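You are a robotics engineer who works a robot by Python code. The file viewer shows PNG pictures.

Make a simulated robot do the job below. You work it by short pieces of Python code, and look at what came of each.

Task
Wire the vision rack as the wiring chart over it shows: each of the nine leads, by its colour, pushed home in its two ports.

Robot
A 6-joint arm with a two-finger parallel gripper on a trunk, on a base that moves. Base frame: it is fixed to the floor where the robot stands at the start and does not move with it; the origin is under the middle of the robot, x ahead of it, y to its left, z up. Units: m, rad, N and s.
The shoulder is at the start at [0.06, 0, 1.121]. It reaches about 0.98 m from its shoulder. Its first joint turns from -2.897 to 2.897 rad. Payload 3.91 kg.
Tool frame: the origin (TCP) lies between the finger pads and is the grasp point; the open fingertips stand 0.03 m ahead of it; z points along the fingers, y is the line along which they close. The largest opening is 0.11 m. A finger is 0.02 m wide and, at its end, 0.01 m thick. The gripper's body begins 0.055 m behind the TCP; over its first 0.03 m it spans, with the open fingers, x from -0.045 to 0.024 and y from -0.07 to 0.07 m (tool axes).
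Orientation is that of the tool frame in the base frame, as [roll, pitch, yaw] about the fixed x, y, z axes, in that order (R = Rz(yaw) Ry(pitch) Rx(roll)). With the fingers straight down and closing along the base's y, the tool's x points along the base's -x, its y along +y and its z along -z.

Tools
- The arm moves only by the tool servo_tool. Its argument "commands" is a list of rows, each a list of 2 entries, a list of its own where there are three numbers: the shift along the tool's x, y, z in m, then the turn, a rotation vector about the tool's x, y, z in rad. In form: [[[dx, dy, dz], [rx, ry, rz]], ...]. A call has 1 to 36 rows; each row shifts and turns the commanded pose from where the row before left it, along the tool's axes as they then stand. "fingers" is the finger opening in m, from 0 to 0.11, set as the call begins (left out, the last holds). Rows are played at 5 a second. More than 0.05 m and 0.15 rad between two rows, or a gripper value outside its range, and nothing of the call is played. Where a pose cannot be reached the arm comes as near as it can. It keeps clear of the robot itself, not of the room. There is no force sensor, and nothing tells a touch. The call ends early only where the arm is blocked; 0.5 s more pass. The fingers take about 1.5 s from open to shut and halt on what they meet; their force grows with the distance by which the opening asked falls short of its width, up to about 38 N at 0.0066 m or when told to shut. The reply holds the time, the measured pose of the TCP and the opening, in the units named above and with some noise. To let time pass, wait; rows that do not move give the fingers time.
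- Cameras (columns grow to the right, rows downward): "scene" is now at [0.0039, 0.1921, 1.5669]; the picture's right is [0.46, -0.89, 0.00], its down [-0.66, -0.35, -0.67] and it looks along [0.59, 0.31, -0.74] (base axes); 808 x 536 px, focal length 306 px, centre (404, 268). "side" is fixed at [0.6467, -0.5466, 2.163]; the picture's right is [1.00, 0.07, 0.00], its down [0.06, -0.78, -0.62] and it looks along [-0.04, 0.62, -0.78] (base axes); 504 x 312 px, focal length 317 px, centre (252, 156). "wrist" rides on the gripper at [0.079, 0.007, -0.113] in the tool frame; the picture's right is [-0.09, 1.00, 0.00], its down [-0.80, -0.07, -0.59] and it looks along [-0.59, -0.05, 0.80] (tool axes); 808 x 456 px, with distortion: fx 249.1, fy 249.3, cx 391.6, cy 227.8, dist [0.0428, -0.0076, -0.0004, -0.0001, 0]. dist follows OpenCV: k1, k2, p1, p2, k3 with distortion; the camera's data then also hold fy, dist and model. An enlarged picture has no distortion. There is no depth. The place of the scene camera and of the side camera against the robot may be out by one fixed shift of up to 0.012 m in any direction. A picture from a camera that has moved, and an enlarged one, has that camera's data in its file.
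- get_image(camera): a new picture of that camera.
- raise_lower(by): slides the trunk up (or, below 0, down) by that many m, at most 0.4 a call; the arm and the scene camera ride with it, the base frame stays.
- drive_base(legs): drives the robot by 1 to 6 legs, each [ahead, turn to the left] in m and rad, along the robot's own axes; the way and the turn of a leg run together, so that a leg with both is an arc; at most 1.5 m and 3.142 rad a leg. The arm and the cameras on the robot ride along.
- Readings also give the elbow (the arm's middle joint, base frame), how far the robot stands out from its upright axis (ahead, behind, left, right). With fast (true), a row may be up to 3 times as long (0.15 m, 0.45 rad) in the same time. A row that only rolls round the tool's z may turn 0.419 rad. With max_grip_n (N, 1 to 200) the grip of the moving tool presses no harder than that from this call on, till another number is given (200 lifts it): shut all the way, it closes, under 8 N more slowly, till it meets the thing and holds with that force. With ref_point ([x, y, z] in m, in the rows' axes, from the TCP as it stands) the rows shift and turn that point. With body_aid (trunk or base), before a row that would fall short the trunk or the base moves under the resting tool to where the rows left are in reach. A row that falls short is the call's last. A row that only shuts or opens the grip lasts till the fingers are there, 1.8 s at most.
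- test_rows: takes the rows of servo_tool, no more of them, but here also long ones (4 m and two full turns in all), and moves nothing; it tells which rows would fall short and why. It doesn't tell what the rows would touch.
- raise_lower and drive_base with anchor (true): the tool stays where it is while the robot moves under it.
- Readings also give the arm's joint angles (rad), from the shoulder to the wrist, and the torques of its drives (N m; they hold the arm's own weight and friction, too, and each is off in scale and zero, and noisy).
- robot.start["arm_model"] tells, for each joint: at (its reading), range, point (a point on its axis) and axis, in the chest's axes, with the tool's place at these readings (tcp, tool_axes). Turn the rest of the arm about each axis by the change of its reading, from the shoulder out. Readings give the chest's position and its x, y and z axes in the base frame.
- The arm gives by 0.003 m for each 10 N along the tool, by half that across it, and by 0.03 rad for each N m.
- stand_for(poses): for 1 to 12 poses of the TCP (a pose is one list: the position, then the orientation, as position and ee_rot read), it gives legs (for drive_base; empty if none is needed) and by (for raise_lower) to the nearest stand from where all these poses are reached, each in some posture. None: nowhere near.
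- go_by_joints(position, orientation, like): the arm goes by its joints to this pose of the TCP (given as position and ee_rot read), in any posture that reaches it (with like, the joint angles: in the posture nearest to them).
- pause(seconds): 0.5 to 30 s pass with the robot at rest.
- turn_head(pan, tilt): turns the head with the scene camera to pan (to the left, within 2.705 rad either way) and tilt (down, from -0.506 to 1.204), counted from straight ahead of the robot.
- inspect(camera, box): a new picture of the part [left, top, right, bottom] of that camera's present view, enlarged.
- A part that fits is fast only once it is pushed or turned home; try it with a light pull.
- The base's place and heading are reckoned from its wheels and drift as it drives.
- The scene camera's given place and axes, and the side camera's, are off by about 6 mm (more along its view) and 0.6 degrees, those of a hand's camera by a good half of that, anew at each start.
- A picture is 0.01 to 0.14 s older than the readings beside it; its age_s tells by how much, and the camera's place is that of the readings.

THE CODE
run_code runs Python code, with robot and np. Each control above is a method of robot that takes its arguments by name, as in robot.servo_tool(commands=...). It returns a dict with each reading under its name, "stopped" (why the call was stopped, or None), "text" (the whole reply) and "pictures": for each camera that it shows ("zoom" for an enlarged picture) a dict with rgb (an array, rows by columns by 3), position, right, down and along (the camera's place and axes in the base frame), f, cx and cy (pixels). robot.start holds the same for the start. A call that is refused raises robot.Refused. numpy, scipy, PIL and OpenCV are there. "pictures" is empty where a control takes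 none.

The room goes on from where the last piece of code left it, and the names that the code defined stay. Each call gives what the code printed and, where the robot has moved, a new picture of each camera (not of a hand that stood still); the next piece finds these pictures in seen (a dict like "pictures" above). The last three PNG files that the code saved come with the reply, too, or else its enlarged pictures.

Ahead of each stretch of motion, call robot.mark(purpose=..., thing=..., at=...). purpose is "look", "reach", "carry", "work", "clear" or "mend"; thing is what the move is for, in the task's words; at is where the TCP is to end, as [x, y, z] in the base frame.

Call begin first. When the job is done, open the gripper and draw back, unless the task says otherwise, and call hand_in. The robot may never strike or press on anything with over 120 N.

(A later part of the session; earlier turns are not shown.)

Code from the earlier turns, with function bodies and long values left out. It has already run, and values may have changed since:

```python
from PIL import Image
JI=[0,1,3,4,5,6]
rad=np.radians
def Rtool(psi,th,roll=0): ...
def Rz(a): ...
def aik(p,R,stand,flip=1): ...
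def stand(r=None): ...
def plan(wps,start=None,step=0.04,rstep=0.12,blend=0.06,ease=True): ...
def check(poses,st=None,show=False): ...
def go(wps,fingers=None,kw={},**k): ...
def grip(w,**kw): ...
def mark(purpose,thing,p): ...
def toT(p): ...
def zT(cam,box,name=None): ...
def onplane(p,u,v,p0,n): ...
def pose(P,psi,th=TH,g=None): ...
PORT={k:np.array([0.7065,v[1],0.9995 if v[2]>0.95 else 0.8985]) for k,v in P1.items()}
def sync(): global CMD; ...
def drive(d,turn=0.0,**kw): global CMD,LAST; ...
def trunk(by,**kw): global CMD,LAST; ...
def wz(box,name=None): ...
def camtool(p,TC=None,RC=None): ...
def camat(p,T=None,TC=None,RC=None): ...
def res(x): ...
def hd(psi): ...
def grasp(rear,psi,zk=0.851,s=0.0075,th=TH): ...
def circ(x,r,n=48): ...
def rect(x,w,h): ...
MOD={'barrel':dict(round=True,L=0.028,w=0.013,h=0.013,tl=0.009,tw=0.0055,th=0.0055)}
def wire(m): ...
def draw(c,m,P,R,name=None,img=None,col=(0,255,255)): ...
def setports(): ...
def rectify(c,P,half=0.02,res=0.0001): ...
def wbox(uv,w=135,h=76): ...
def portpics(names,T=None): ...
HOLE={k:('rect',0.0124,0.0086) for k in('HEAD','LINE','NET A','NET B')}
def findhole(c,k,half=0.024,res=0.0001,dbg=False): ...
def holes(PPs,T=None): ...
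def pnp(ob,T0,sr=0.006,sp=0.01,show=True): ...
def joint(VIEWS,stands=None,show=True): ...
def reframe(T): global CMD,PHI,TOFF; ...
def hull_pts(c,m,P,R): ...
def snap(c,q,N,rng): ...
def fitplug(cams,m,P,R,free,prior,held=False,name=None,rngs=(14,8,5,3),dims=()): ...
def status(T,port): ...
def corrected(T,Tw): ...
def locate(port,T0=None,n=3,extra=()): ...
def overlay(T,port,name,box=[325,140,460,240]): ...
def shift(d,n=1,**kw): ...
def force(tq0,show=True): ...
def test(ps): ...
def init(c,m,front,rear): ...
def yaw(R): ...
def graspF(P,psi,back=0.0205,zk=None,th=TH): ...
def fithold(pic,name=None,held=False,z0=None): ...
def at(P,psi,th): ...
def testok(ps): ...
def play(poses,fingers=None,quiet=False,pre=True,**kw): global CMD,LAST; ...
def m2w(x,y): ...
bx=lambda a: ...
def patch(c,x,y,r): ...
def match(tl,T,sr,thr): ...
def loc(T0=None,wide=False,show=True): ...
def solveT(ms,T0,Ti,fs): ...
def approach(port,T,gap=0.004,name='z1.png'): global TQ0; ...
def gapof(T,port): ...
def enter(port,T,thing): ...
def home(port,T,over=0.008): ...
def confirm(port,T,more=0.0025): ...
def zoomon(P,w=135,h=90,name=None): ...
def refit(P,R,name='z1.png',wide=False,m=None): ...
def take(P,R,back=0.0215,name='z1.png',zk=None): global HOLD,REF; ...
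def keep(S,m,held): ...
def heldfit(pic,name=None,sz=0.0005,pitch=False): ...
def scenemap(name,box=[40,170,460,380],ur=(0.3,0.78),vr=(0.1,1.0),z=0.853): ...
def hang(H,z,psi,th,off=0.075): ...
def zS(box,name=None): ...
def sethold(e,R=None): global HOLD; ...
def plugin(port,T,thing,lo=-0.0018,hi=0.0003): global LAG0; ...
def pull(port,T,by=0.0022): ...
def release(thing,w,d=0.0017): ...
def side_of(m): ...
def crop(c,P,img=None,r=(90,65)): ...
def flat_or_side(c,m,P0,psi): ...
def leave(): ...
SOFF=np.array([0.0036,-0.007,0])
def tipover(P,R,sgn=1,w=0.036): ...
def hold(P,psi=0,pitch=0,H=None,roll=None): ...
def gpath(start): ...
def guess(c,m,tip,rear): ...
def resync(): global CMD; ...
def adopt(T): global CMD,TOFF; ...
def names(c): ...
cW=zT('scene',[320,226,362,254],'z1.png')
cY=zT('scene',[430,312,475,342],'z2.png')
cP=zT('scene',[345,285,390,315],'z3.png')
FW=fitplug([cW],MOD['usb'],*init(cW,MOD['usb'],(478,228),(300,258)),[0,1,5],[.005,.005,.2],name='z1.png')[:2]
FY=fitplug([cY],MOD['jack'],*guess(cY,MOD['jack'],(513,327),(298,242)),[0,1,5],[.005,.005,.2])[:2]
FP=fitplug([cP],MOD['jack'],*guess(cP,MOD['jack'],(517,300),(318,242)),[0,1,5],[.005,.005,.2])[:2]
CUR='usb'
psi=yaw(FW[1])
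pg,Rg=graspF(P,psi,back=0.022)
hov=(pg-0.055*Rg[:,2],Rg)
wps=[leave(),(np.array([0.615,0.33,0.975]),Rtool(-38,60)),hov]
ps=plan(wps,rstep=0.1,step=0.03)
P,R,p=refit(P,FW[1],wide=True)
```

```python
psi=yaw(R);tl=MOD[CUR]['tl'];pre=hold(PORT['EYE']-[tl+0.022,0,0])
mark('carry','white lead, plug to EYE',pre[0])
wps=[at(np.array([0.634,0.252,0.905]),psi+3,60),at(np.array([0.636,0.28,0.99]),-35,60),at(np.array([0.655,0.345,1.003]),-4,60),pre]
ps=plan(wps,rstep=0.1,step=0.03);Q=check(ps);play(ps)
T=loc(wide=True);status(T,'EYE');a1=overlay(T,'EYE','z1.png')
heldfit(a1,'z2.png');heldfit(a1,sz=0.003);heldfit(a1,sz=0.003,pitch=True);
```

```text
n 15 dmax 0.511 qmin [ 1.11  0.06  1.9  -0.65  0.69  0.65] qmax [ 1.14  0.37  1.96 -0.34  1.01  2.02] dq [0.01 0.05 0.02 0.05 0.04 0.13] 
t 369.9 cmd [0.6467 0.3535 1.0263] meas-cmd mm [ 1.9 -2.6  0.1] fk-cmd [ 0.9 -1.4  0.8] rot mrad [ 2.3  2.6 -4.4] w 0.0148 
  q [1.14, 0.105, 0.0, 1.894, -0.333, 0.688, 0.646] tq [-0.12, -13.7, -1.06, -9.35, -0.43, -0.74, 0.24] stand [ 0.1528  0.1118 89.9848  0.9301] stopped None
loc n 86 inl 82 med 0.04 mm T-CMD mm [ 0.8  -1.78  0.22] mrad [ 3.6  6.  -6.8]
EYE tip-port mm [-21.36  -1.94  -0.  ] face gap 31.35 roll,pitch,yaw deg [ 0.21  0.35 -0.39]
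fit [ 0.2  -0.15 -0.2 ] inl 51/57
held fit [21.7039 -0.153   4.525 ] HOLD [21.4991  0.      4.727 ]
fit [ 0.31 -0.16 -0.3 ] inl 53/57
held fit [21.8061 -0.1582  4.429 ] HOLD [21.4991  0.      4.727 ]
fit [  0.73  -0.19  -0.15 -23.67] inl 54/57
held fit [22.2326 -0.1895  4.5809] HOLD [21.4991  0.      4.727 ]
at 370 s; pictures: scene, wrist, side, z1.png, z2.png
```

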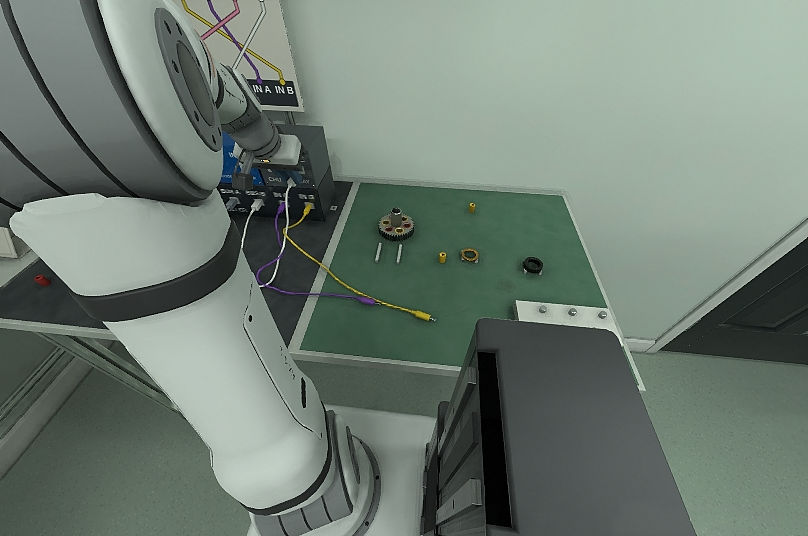

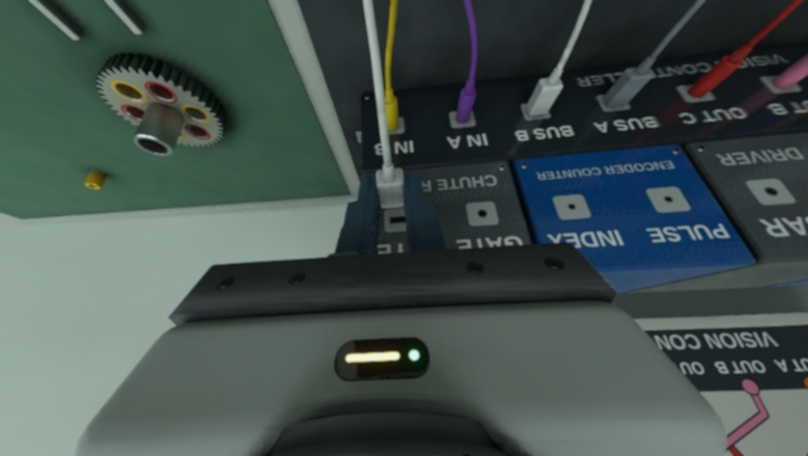

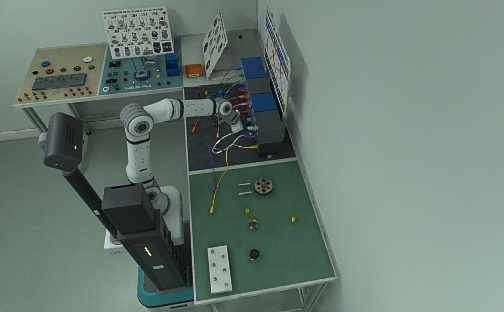

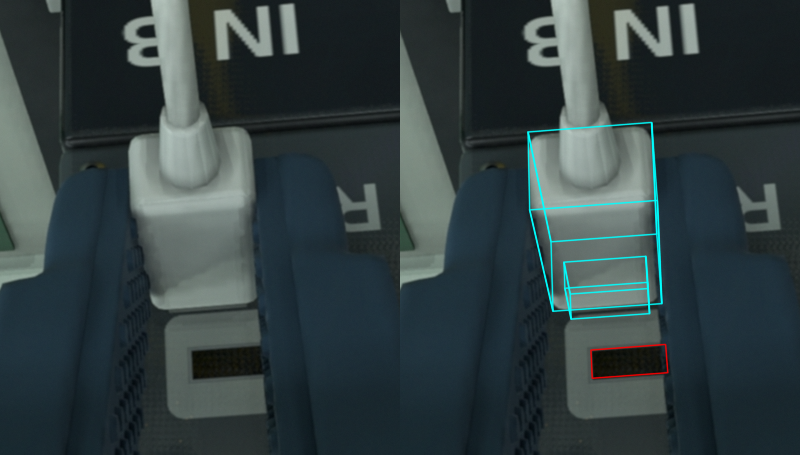

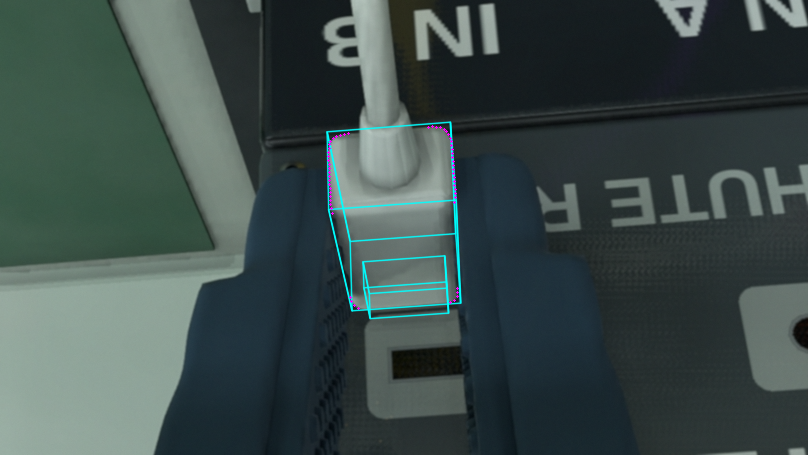

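```python
z_=[wz([375,205,425,235]),wz([458,198,508,228]),wz([546,191,596,221])]
Image.fromarray(np.hstack([np.clip(z['rgb'][:,150:650].astype(float)*2,0,255).astype(np.uint8) for z in z_])).save('z1.png')
```

```text
at 370 s; pictures: z1.png
```

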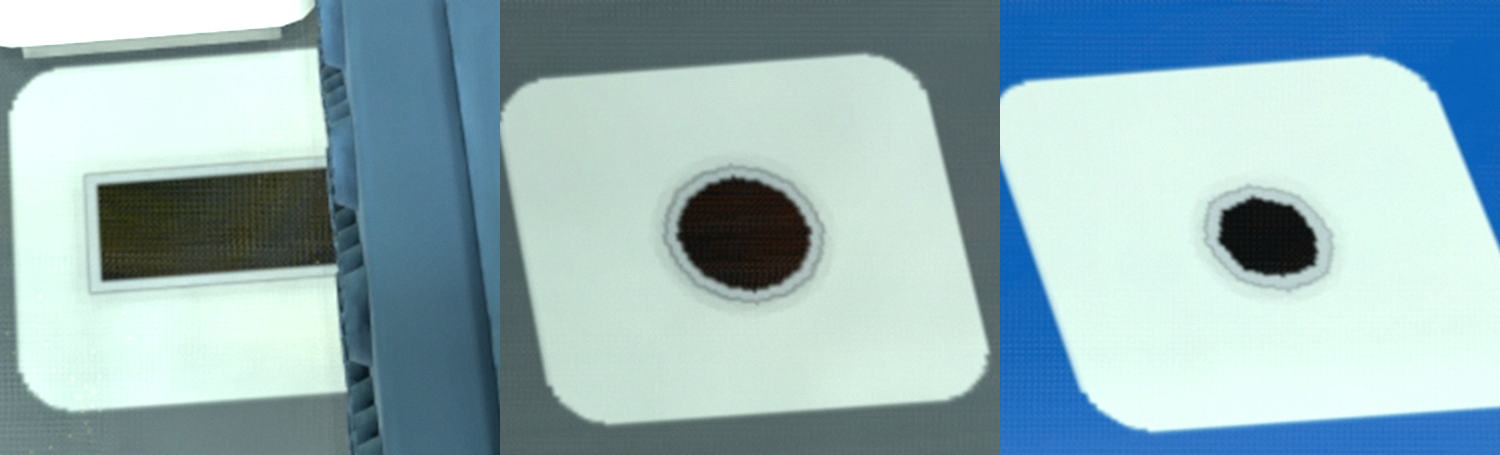

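```python
adopt(T); sethold([0.0217,-0.00016,0.0045]); T,ok=plugin('EYE',T,'white lead, plug into EYE'); print(ok)
```

```text
loc n 72 inl 69 med 0.03 mm T-CMD mm [-0.39  0.47 -0.08] mrad [-3.3  1.8 -1.1]
EYE tip-port mm [-4.32  0.44  0.02] face gap 14.32 roll,pitch,yaw deg [-0.27 -0.16  0.14]
loc n 70 inl 68 med 0.03 mm T-CMD mm [-1.22  0.42 -0.57] mrad [0.  4.3 0.9]
EYE tip-port mm [ 3.6   0.11 -0.58] face gap 6.40 roll,pitch,yaw deg [0.19 0.14 0.11]
force on plug N [ 3.2 -0.7  0.3]
loc n 65 inl 63 med 0.03 mm T-CMD mm [-8.56  0.32 -0.04] mrad [-0.9 21.8  0.6]
EYE tip-port mm [10.86 -0.02 -0.71] face gap -0.86 roll,pitch,yaw deg [0.14 1.14 0.09]
force on plug N [22.4 -1.3  0.4]
lag 0.008168052400476467
EYE tip-port mm [10.82 -0.02 -0.54] face gap -0.82 roll,pitch,yaw deg [ 0.25 -0.12  0.17]
force on plug N [-5.3 -0.7  1.3]
came out by 0.04 mm
True
at 373 s; pictures: scene, wrist, side, z3.png
```

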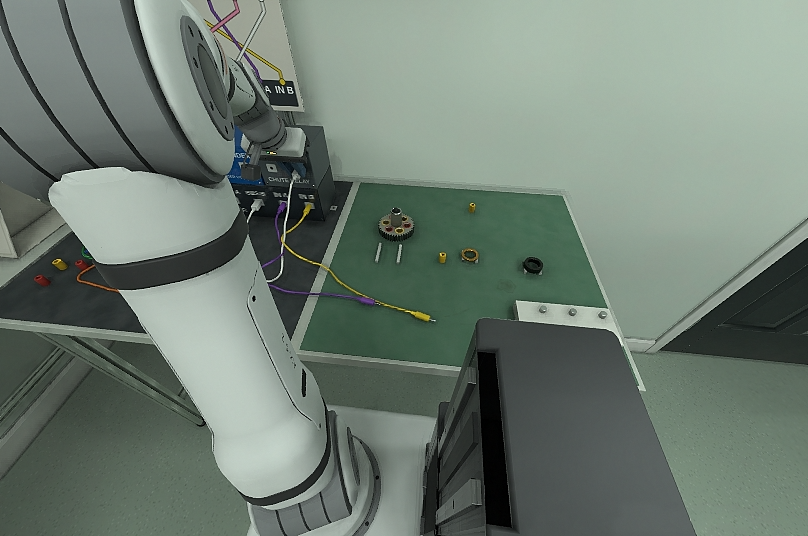

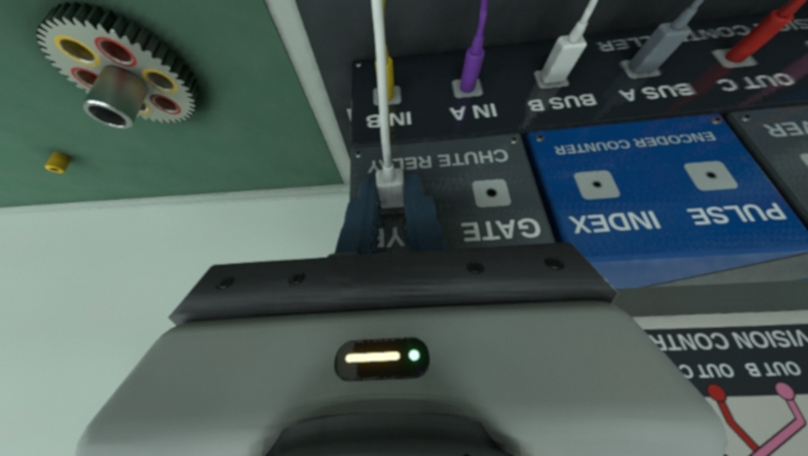

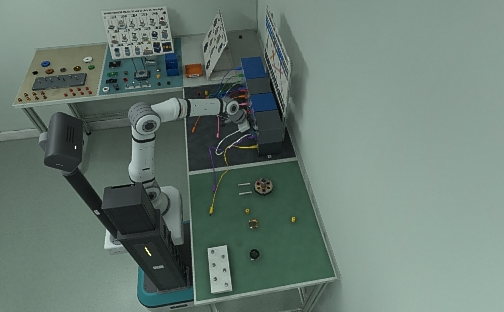

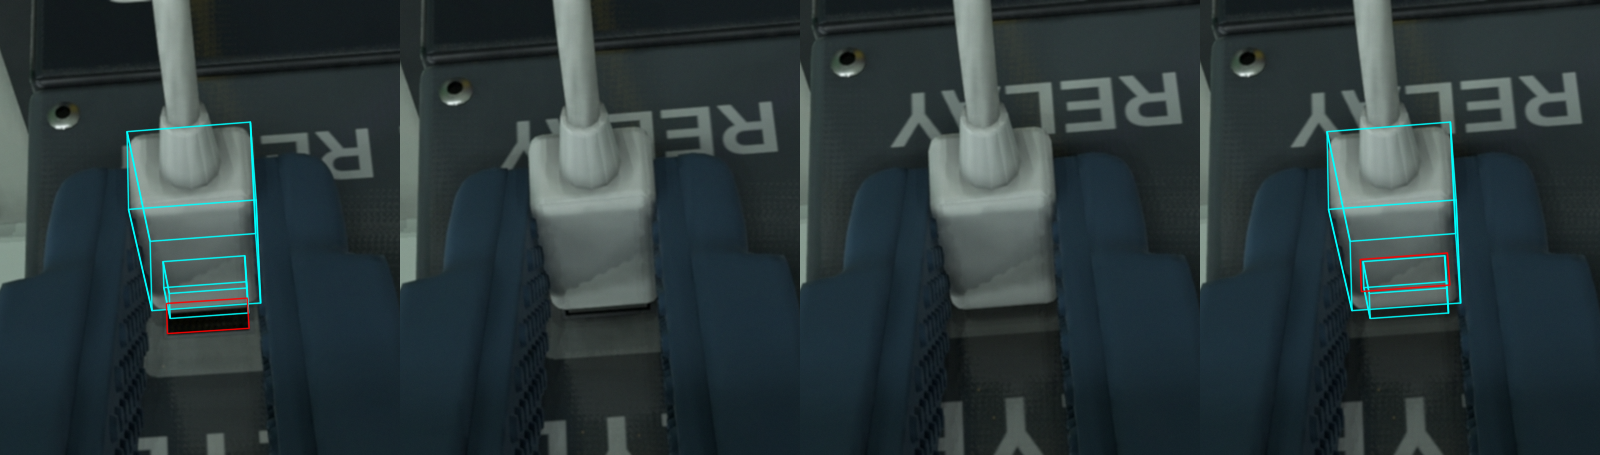

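```python
release('white lead, plug in EYE',0.026)
CUR='barrel';m=MOD[CUR]
cS=zS([190,110,250,165],'z1.png');cS2=zS([206,124,230,140],'z2.png')
print([ (k,v) for k,v in HOLE.items()] if isinstance(HOLE,dict) else HOLE)
```

```text
[('HEAD', ('rect', 0.0124, 0.0086)), ('LINE', ('rect', 0.0124, 0.0086)), ('NET A', ('rect', 0.0124, 0.0086)), ('NET B', ('rect', 0.0124, 0.0086)), ('DATA', ('rect', 0.0132, 0.0055)), ('EYE', ('rect', 0.0132, 0.0055)), ('BUS A', ('rect', 0.0132, 0.0055)), ('BUS B', ('rect', 0.0132, 0.0055)), ('RING', ('round', 0.0064, 0.0064)), ('BAR', ('round', 0.0064, 0.0064)), ('GATE', ('round', 0.0064, 0.0064)), ('OUT A', ('round', 0.0064, 0.0064)), ('OUT B', ('round', 0.0064, 0.0064)), ('OUT C', ('round', 0.0064, 0.0064)), ('PULSE', ('round', 0.0046, 0.0046)), ('INDEX', ('round', 0.0046, 0.0046)), ('IN A', ('round', 0.0046, 0.0046)), ('IN B', ('round', 0.0046, 0.0046))]
at 374 s; pictures: scene, wrist, side, z1.png, z2.png
```

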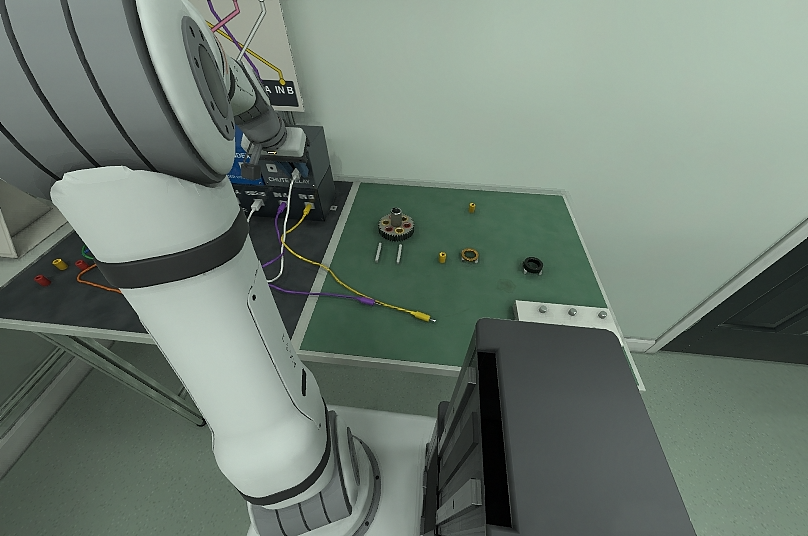

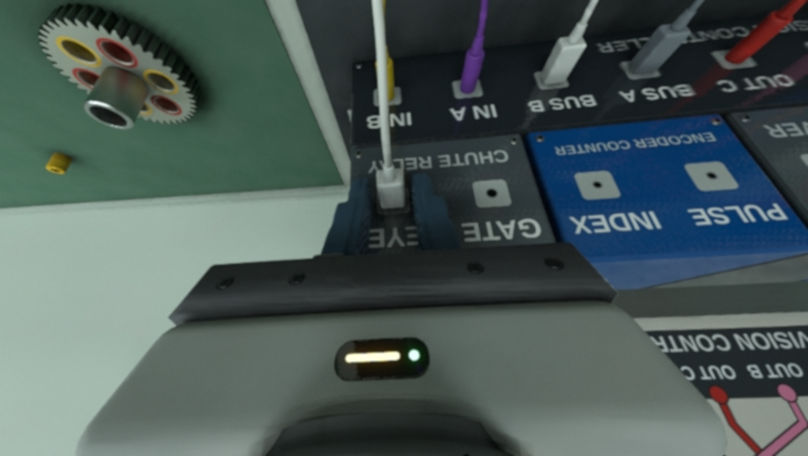

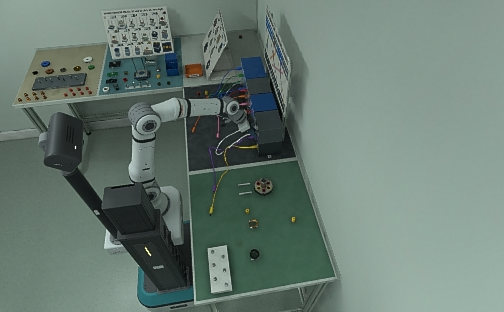

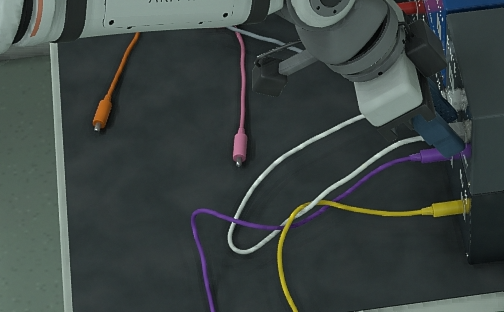

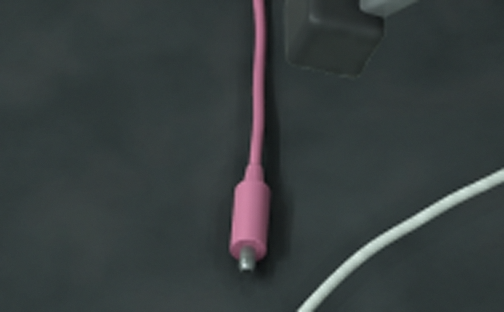

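```python
Pi,Ri=guess(cS2,m,(248,250),(253,190))
PP,RP,_=fitplug([cS2],m,Pi,Ri,[0,1,5],[.005,.005,.2],rngs=(8,5,3));print(PP,yaw(RP))
P=np.array([0.5*(PP[0]+0.511),0.5*(PP[1]+0.476),PP[2]]);psi=-91;print(P)
pg,Rg=graspF(P,psi,back=0.021);hov=(pg-0.055*Rg[:,2],Rg)
wps=[leave(),(np.array([0.585,0.43,1.085]),Rtool(-35,60)),(np.array([0.525,0.52,1.01]),Rtool(-78,60)),hov]
ps=plan(wps,rstep=0.1,step=0.035);Q=check(ps);print(testok(ps))
```

```text
fit [ 0.33 -0.22 -0.05] inl 128/132
[0.5072 0.48   0.8566] -99.40474852830754
[0.5091 0.478  0.8566]
n 20 dmax 0.622 qmin [ 0.66  0.07  1.47 -0.54  0.72  0.6 ] qmax [ 1.16  0.56  1.82 -0.3   1.57  2.59] dq [0.05 0.05 0.03 0.07 0.08 0.17] 
True
at 374 s; pictures: scene, wrist, side
```

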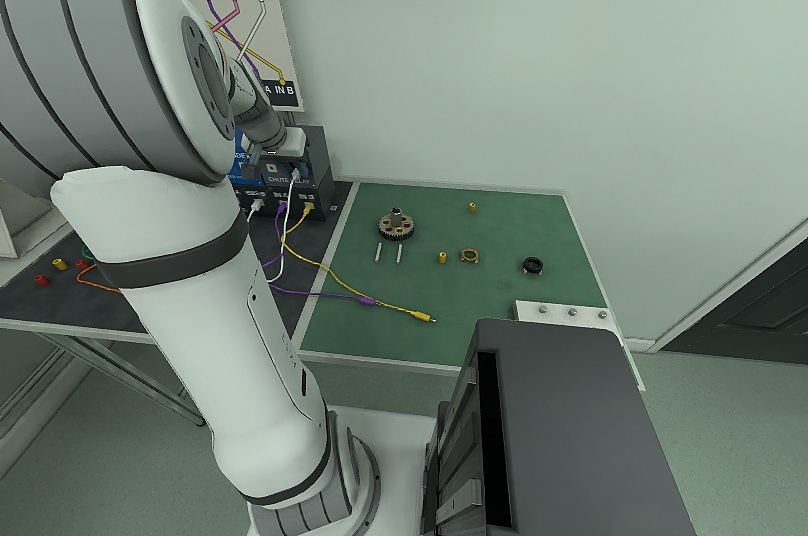

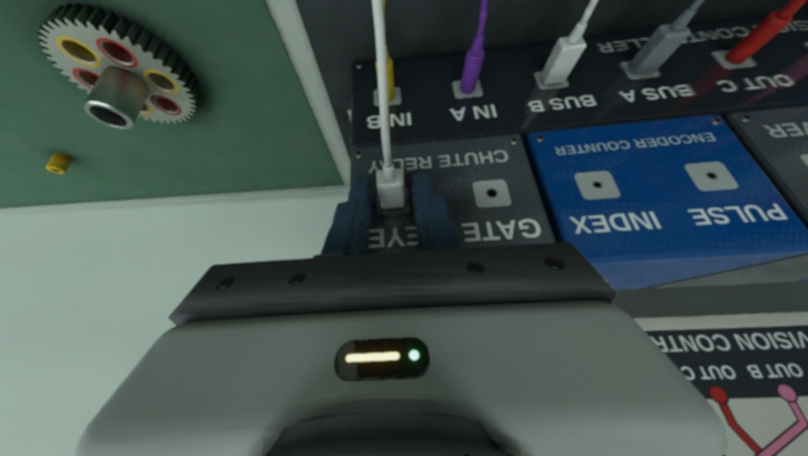

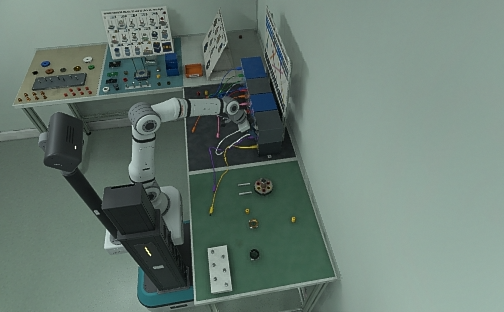

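```python
psi=-96;pg,Rg=graspF(P,psi,back=0.021);hov=(pg-0.055*Rg[:,2],Rg)
wps[-1]=hov;ps=plan(wps,rstep=0.1,step=0.035);check(ps)
mark('reach','pink lead, second plug',pg)
play(ps,0.024);resync()
P,R,p=refit(P,Rz(rad(psi)),wide=True)
```

```text
n 21 dmax 0.623 qmin [ 0.67  0.07  1.47 -0.54  0.72  0.6 ] qmax [ 1.16  0.57  1.82 -0.27  1.58  2.64] dq [0.05 0.05 0.03 0.07 0.08 0.17] 
t 378.7 cmd [0.5148 0.5325 0.9299] meas-cmd mm [-1.   0.1  0.5] fk-cmd [-0.4 -0.5  0.5] rot mrad [-1.5 -1.2  7.5] w 0.0239 
  q [0.674, 0.572, 0.0, 1.48, -0.279, 1.541, 2.637] tq [0.18, -20.98, -1.07, -7.89, -0.39, 0.25, 0.19] stand [ 0.1531  0.1104 89.9848  0.9295] stopped None
fit [ -4.96   0.85 -55.78] inl 106/106
[0.5104 0.4828 0.8566] -99.19618363475223
at 379 s; pictures: scene, wrist, side, z1.png
```

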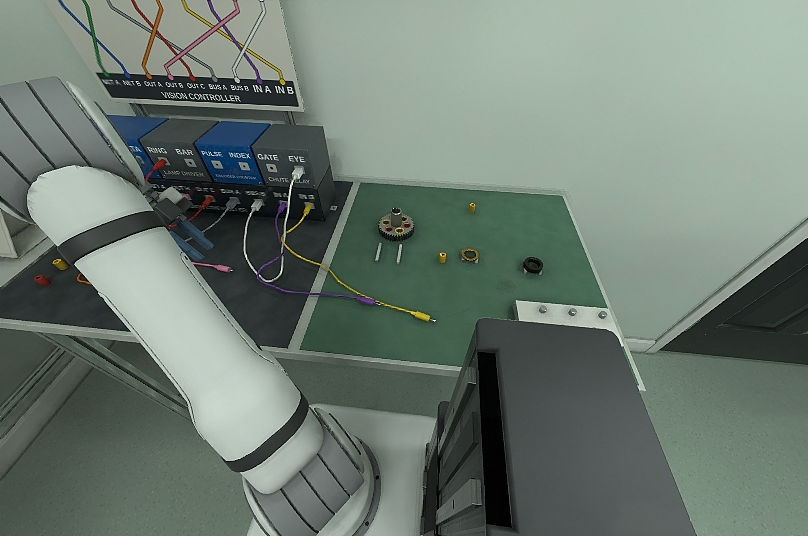

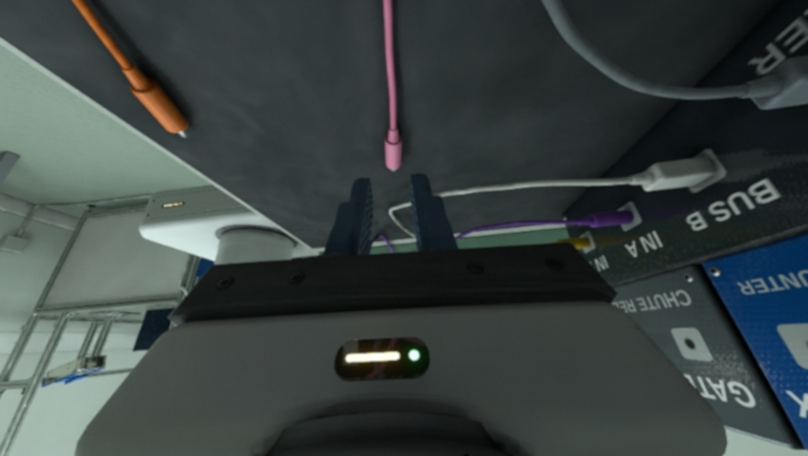

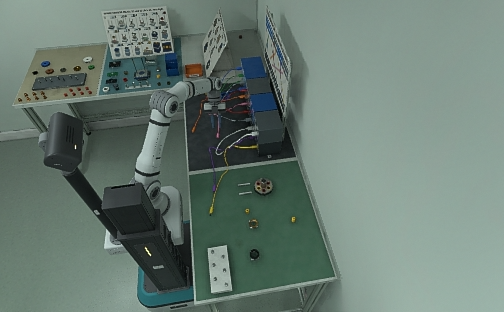

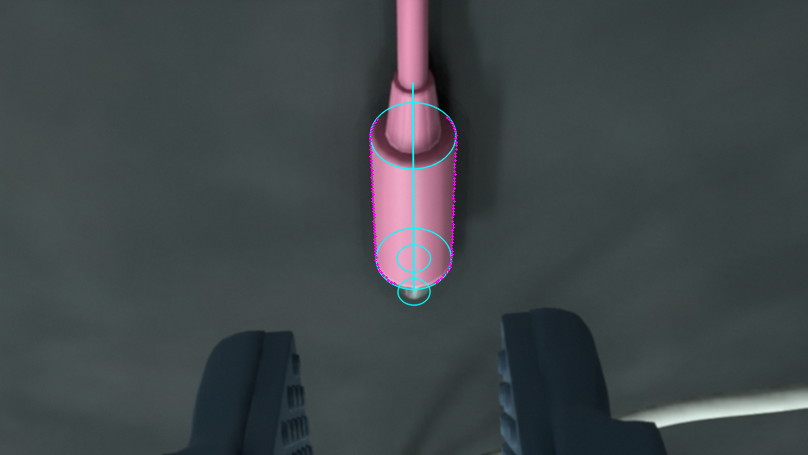

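```python
take(P,R,back=0.0215)
```

```text
t 380.5 cmd [0.5149 0.5103 0.8823] meas-cmd mm [-1. -0.  0.] fk-cmd [-1.3 -0.4 -0.1] rot mrad [ 0.5 -0.4  5.7] w 0.0105 
  q [0.707, 0.592, 0.0, 1.588, -0.267, 1.424, 2.693] tq [0.91, -18.87, -1.18, -6.76, -0.57, -0.05, 0.18] stand [ 0.1531  0.1105 89.9848  0.9295] stopped None
fit [-0.66  0.81  0.25 -1.44] inl 104/104
in hand [20.8428  0.8099  5.4494]
at 381 s; pictures: scene, wrist, side, z1.png
```

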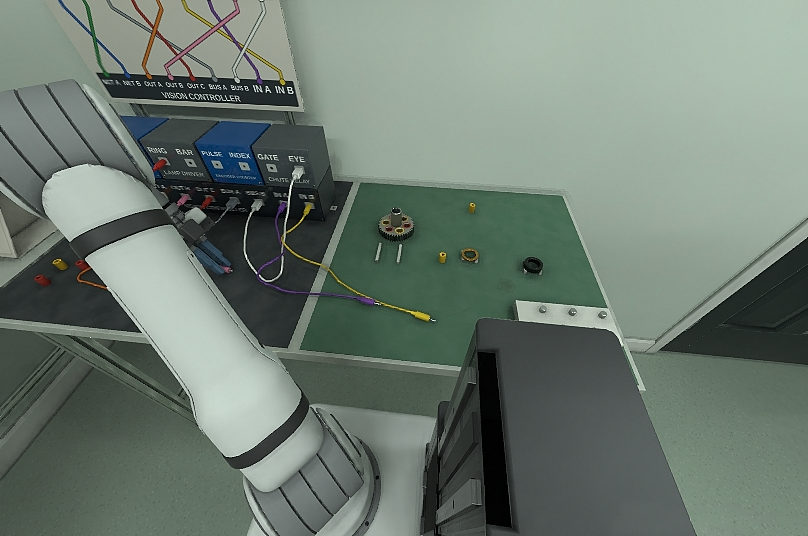

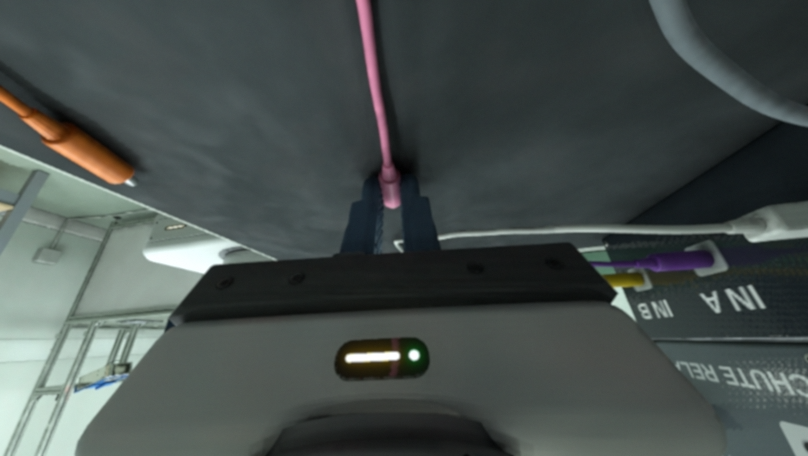

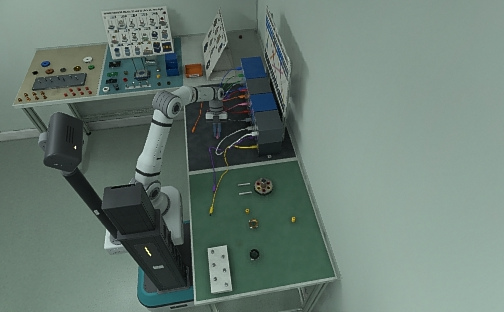

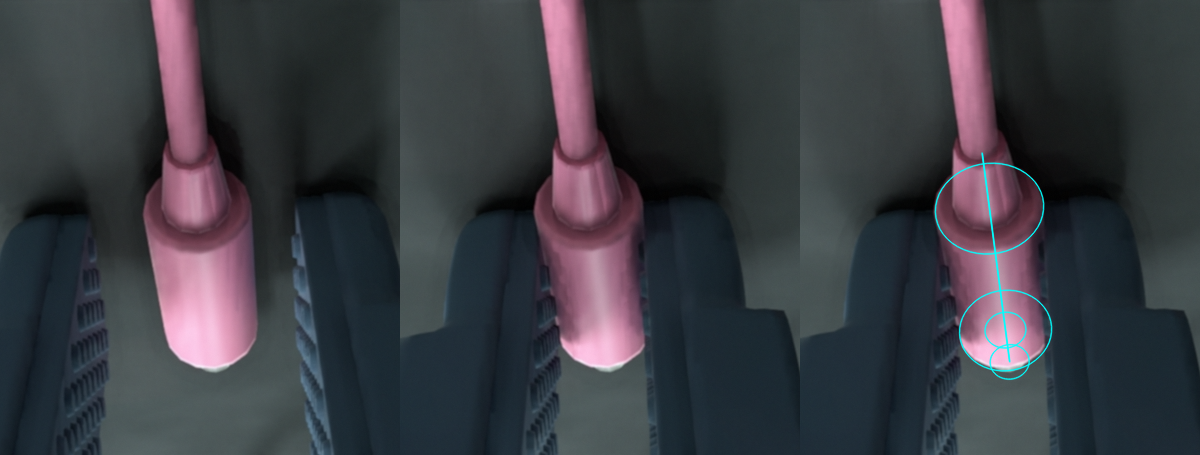

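```python
psi=yaw(R);tl=MOD[CUR]['tl'];pre=hold(PORT['GATE']-[tl+0.022,0,0])
mark('carry','pink lead, plug to GATE',pre[0])
wps=[at(P+[0.002,0.002,0.05],psi+3,60),at(np.array([0.565,0.475,0.995]),-52,60),at(np.array([0.645,0.43,1.005]),-6,60),pre]
ps=plan(wps,rstep=0.1,step=0.028);Q=check(ps);play(ps)
T=loc(wide=True);status(T,'GATE');a1=overlay(T,'GATE','z1.png')
heldfit(a1,'z2.png');heldfit(a1,sz=0.003);heldfit(a1,sz=0.003,pitch=True);
zS([185,80,265,150],'z3.png');
```

```text
n 21 dmax 0.606 qmin [ 0.68  0.16  1.54 -0.57  0.75  0.81] qmax [ 1.01  0.58  1.82 -0.27  1.51  2.68] dq [0.05 0.03 0.03 0.05 0.07 0.15] 
t 385.2 cmd [0.6483 0.4195 1.0255] meas-cmd mm [ 0.2 -0.  -0.4] fk-cmd [ 0.6 -0.4 -0.6] rot mrad [ 1.4 -2.4  2.1] w 0.0105 
  q [1.007, 0.185, 0.0, 1.798, -0.405, 0.744, 0.805] tq [0.06, -14.95, -1.15, -9.09, -0.33, -0.64, 0.21] stand [ 0.1531  0.1105 89.9848  0.9295] stopped None
loc n 84 inl 80 med 0.04 mm T-CMD mm [ 0.8  -0.42 -0.77] mrad [ 2.   3.8 -4. ]
GATE tip-port mm [-21.29  -0.51  -0.9 ] face gap 30.29 roll,pitch,yaw deg [ 0.12  0.22 -0.23]
fit [-1.08 -0.07  0.25] inl 47/48
held fit [19.7587 -0.0748  5.6986] HOLD [20.8428  0.      5.4494]
fit [-1.14 -0.08  0.27] inl 47/48
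held fit [19.7077 -0.0813  5.7237] HOLD [20.8428  0.      5.4494]
fit [ -0.44  -0.13  -0.02 -14.91] inl 44/47
held fit [20.4054 -0.127   5.4279] HOLD [20.8428  0.      5.4494]
at 386 s; pictures: scene, wrist, side, z1.png, z2.png, z3.png
```

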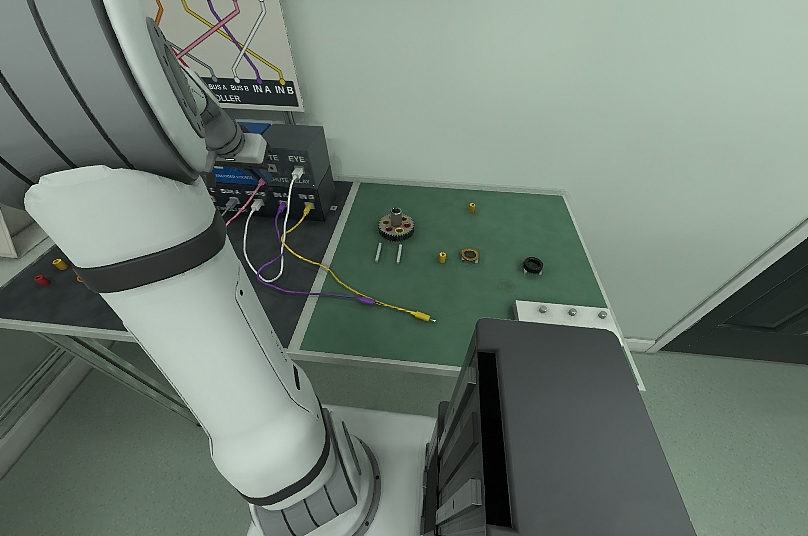

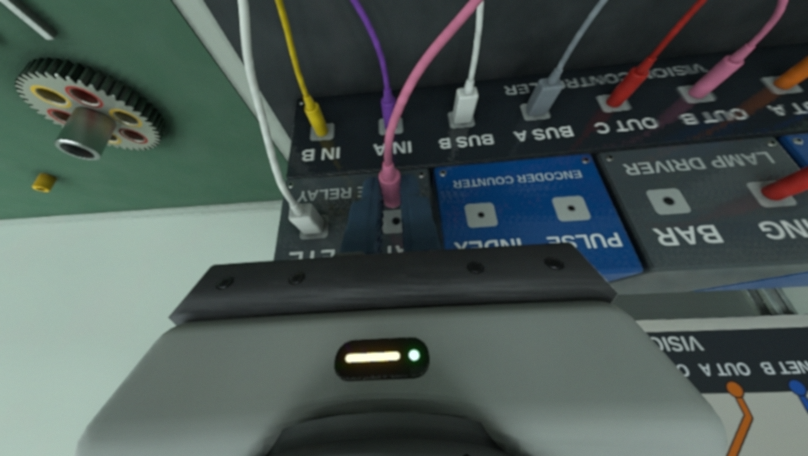

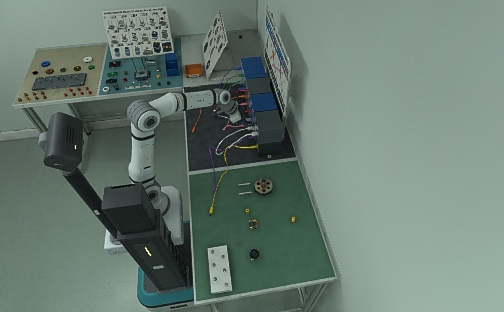

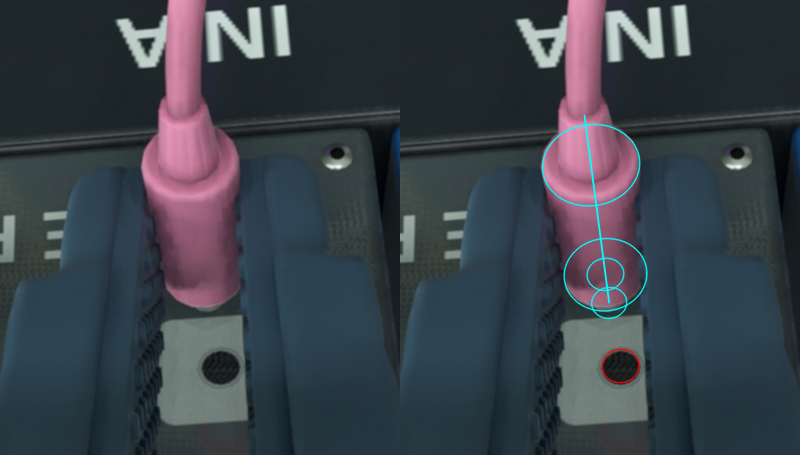

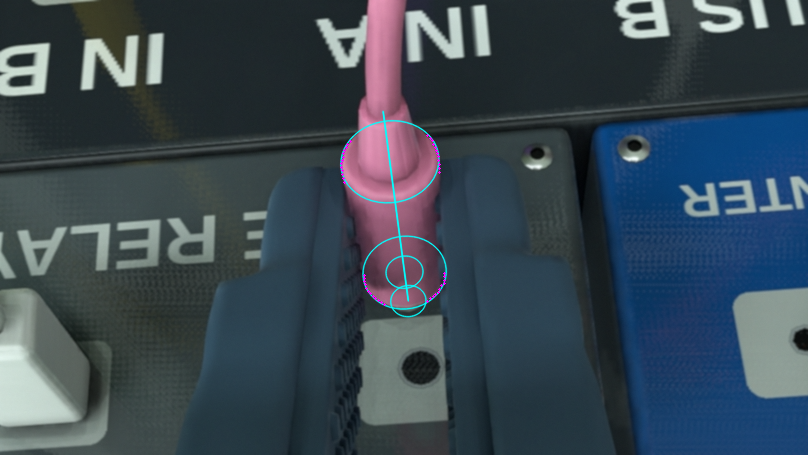

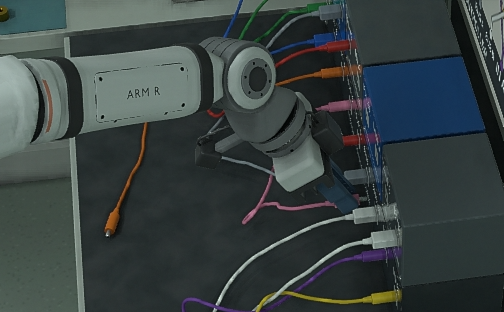

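```python
adopt(T); sethold([0.0202,-0.0001,0.0054]); T,ok=plugin('GATE',T,'pink lead, plug into GATE'); print(ok)
```

```text
loc n 81 inl 79 med 0.04 mm T-CMD mm [-1.02  0.87 -0.88] mrad [  3.1   9.7 -10.4]
GATE tip-port mm [-5.13  0.73 -1.04] face gap 14.13 roll,pitch,yaw deg [ 0.1   0.25 -0.3 ]
loc n 78 inl 76 med 0.03 mm T-CMD mm [-2.64  0.88 -0.46] mrad [-2.2 11.7 -5.3]
GATE tip-port mm [2.83 0.07 0.35] face gap 6.17 roll,pitch,yaw deg [-0.3   0.12  0.3 ]
force on plug N [ 4.1 -1.8  1.7]
loc n 73 inl 71 med 0.03 mm T-CMD mm [-9.63  0.91 -0.23] mrad [-1.6 24.6 -5.9]
GATE tip-port mm [9.55 0.09 0.12] face gap -0.55 roll,pitch,yaw deg [-0.26  0.86  0.26]
force on plug N [22.5 -3.1  2.3]
lag 0.008615769861233136
GATE tip-port mm [9.49 0.09 0.24] face gap -0.49 roll,pitch,yaw deg [-0.22 -0.32  0.26]
force on plug N [-5.4 -1.2  0.5]
came out by 0.06 mm
True
at 389 s; pictures: scene, wrist, side, z3.png
```

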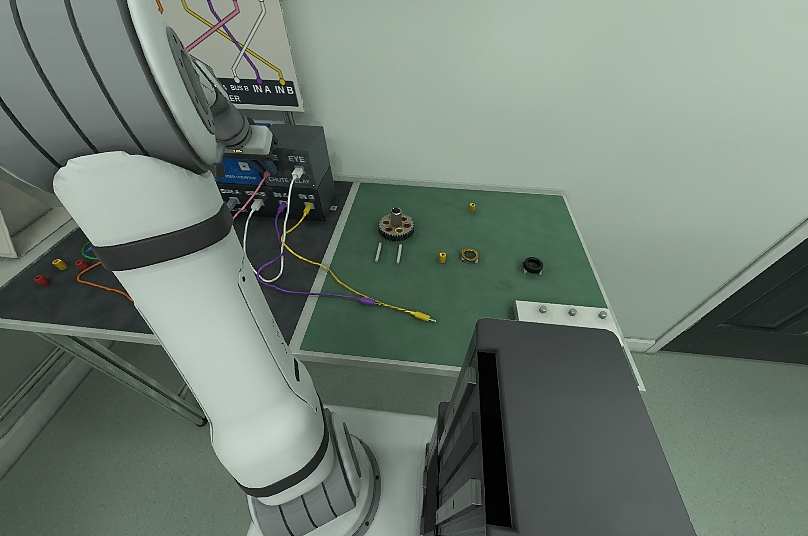

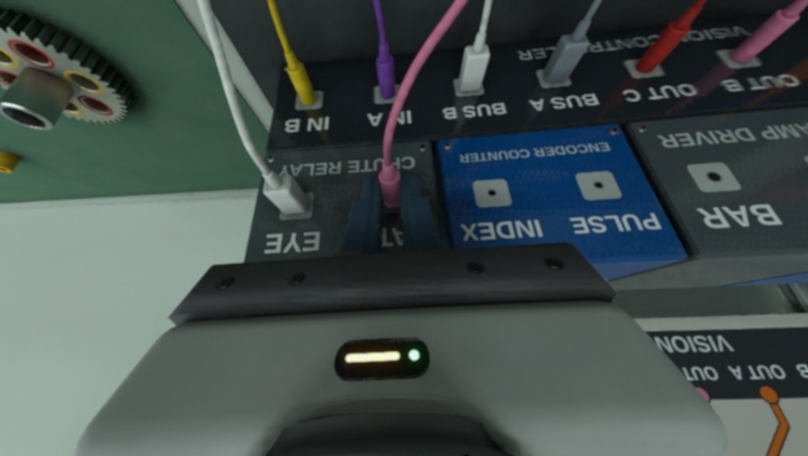

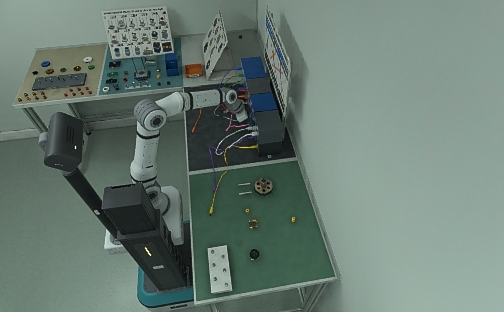

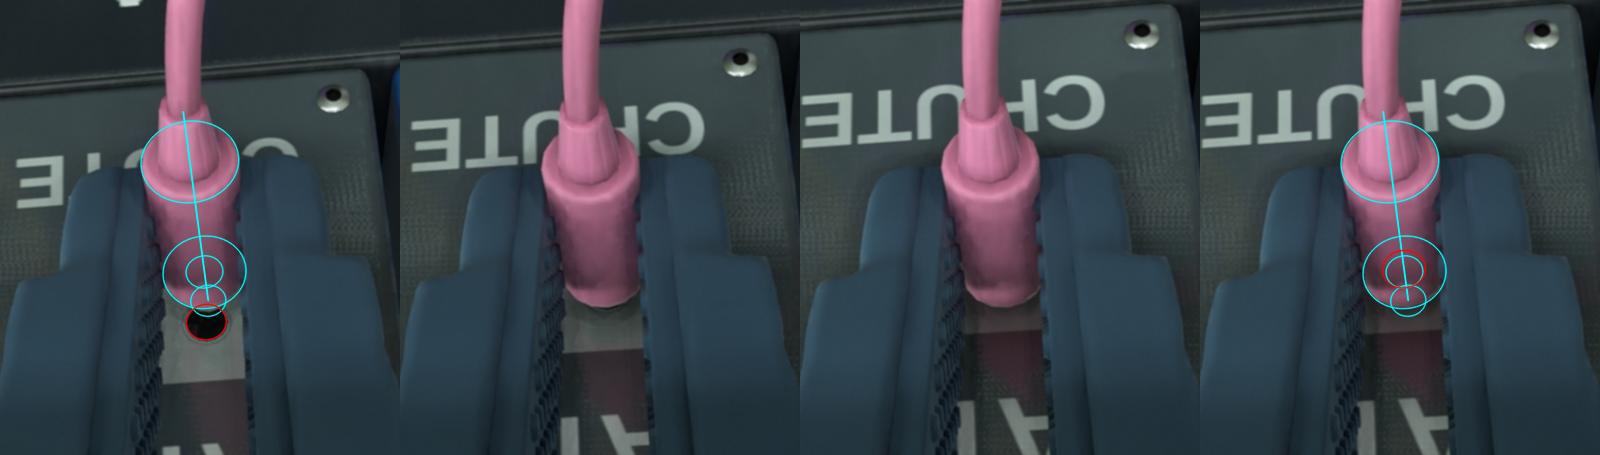

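```python
release('pink lead, plug in GATE',0.024)
CUR='jack';m=MOD[CUR]
cY=zT('scene',[400,301,445,331],'z1.png')
cB=zT('scene',[235,160,450,335],'z2.png')
```

```text
at 390 s; pictures: scene, wrist, side, z1.png, z2.png
```

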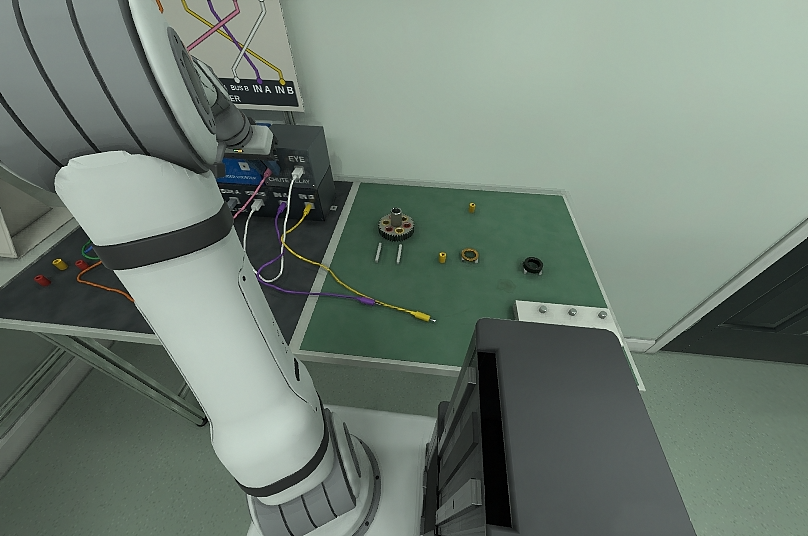

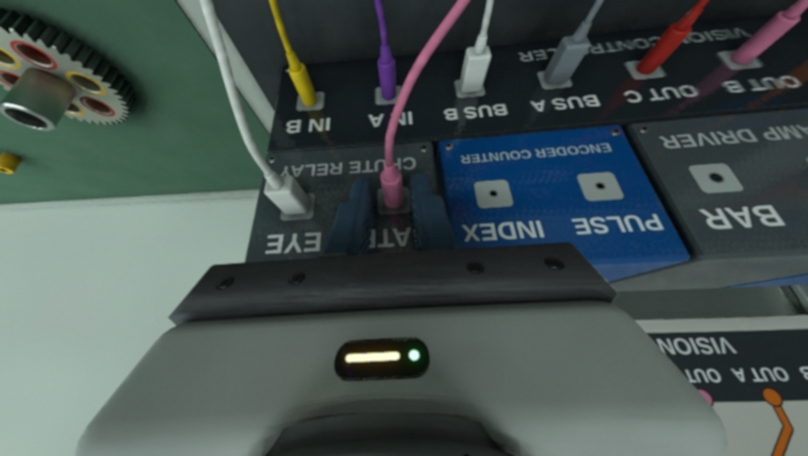

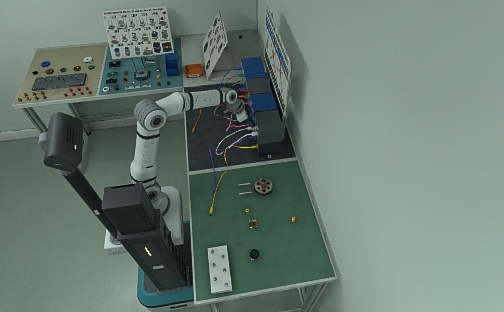

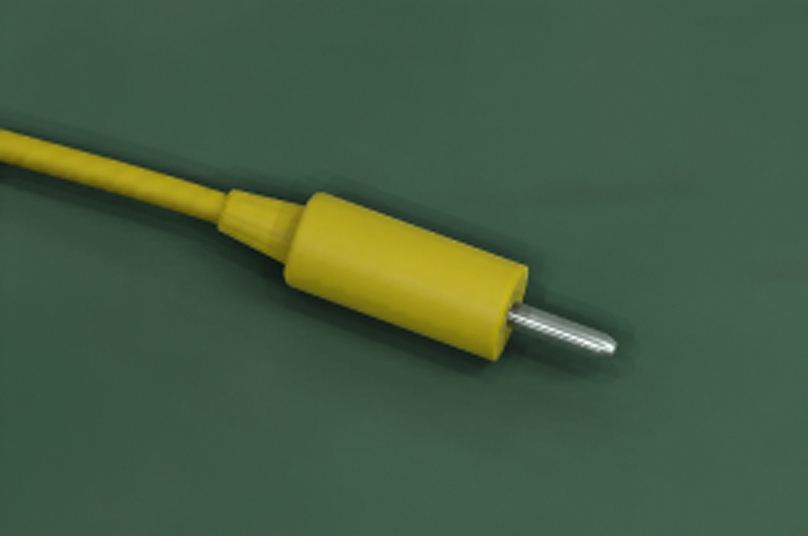

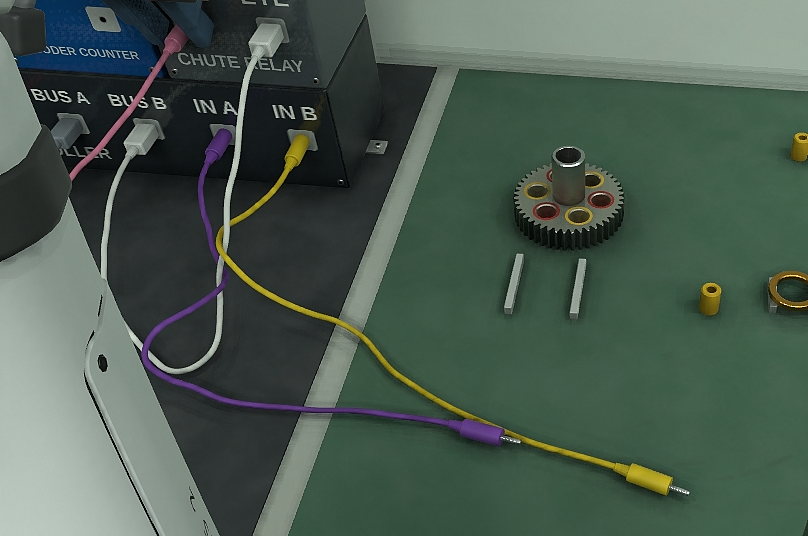

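```python
FY=fitplug([cY],m,*guess(cY,m,(511,312),(305,238)),[0,1,5],[.005,.005,.2])[:2]
P=FY[0]+SOFF+[0.003,0.001,0];psi=yaw(FY[1]);print(P,psi)
pg,Rg=graspF(P,psi,back=0.0215);hov=(pg-0.05*Rg[:,2],Rg)
wps=[leave(),(np.array([0.57,0.33,1.085]),Rtool(-25,60)),(np.array([0.48,0.14,1.02]),Rtool(-85,60)),hov]
ps=plan(wps,rstep=0.11,step=0.038);Q=check(ps)
mark('reach','yellow lead, second plug',pg)
play(ps,0.024);resync()
P,R,p=refit(P,FY[1],wide=True)
```

```text
fit [-0.22 -0.2  -5.5 ] inl 140/140
[0.4342 0.0292 0.8566] -106.7124797490978
n 21 dmax 0.562 qmin [ 1.   -0.14  1.71 -0.57  0.77  0.74] qmax [ 1.55  0.22  2.34 -0.38  1.22  2.23] dq [0.06 0.06 0.05 0.04 0.05 0.12] 
t 394.8 cmd [0.4494 0.0798 0.9256] meas-cmd mm [-1.7  0.5 -0.5] fk-cmd [-2.7  0.1 -0.1] rot mrad [-0.7  2.6 -1.6] w 0.0235 
  q [1.546, -0.019, 0.0, 2.349, -0.574, 1.068, 2.234] tq [0.12, -8.56, -0.95, -7.33, -0.63, 0.19, 0.26] stand [ 0.1519  0.1103 89.9848  0.9294] stopped None
fit [-1.54 -1.63 -4.37] inl 110/110
[0.4331 0.0311 0.8566] -106.96285998202431
at 395 s; pictures: scene, wrist, side, z1.png
```

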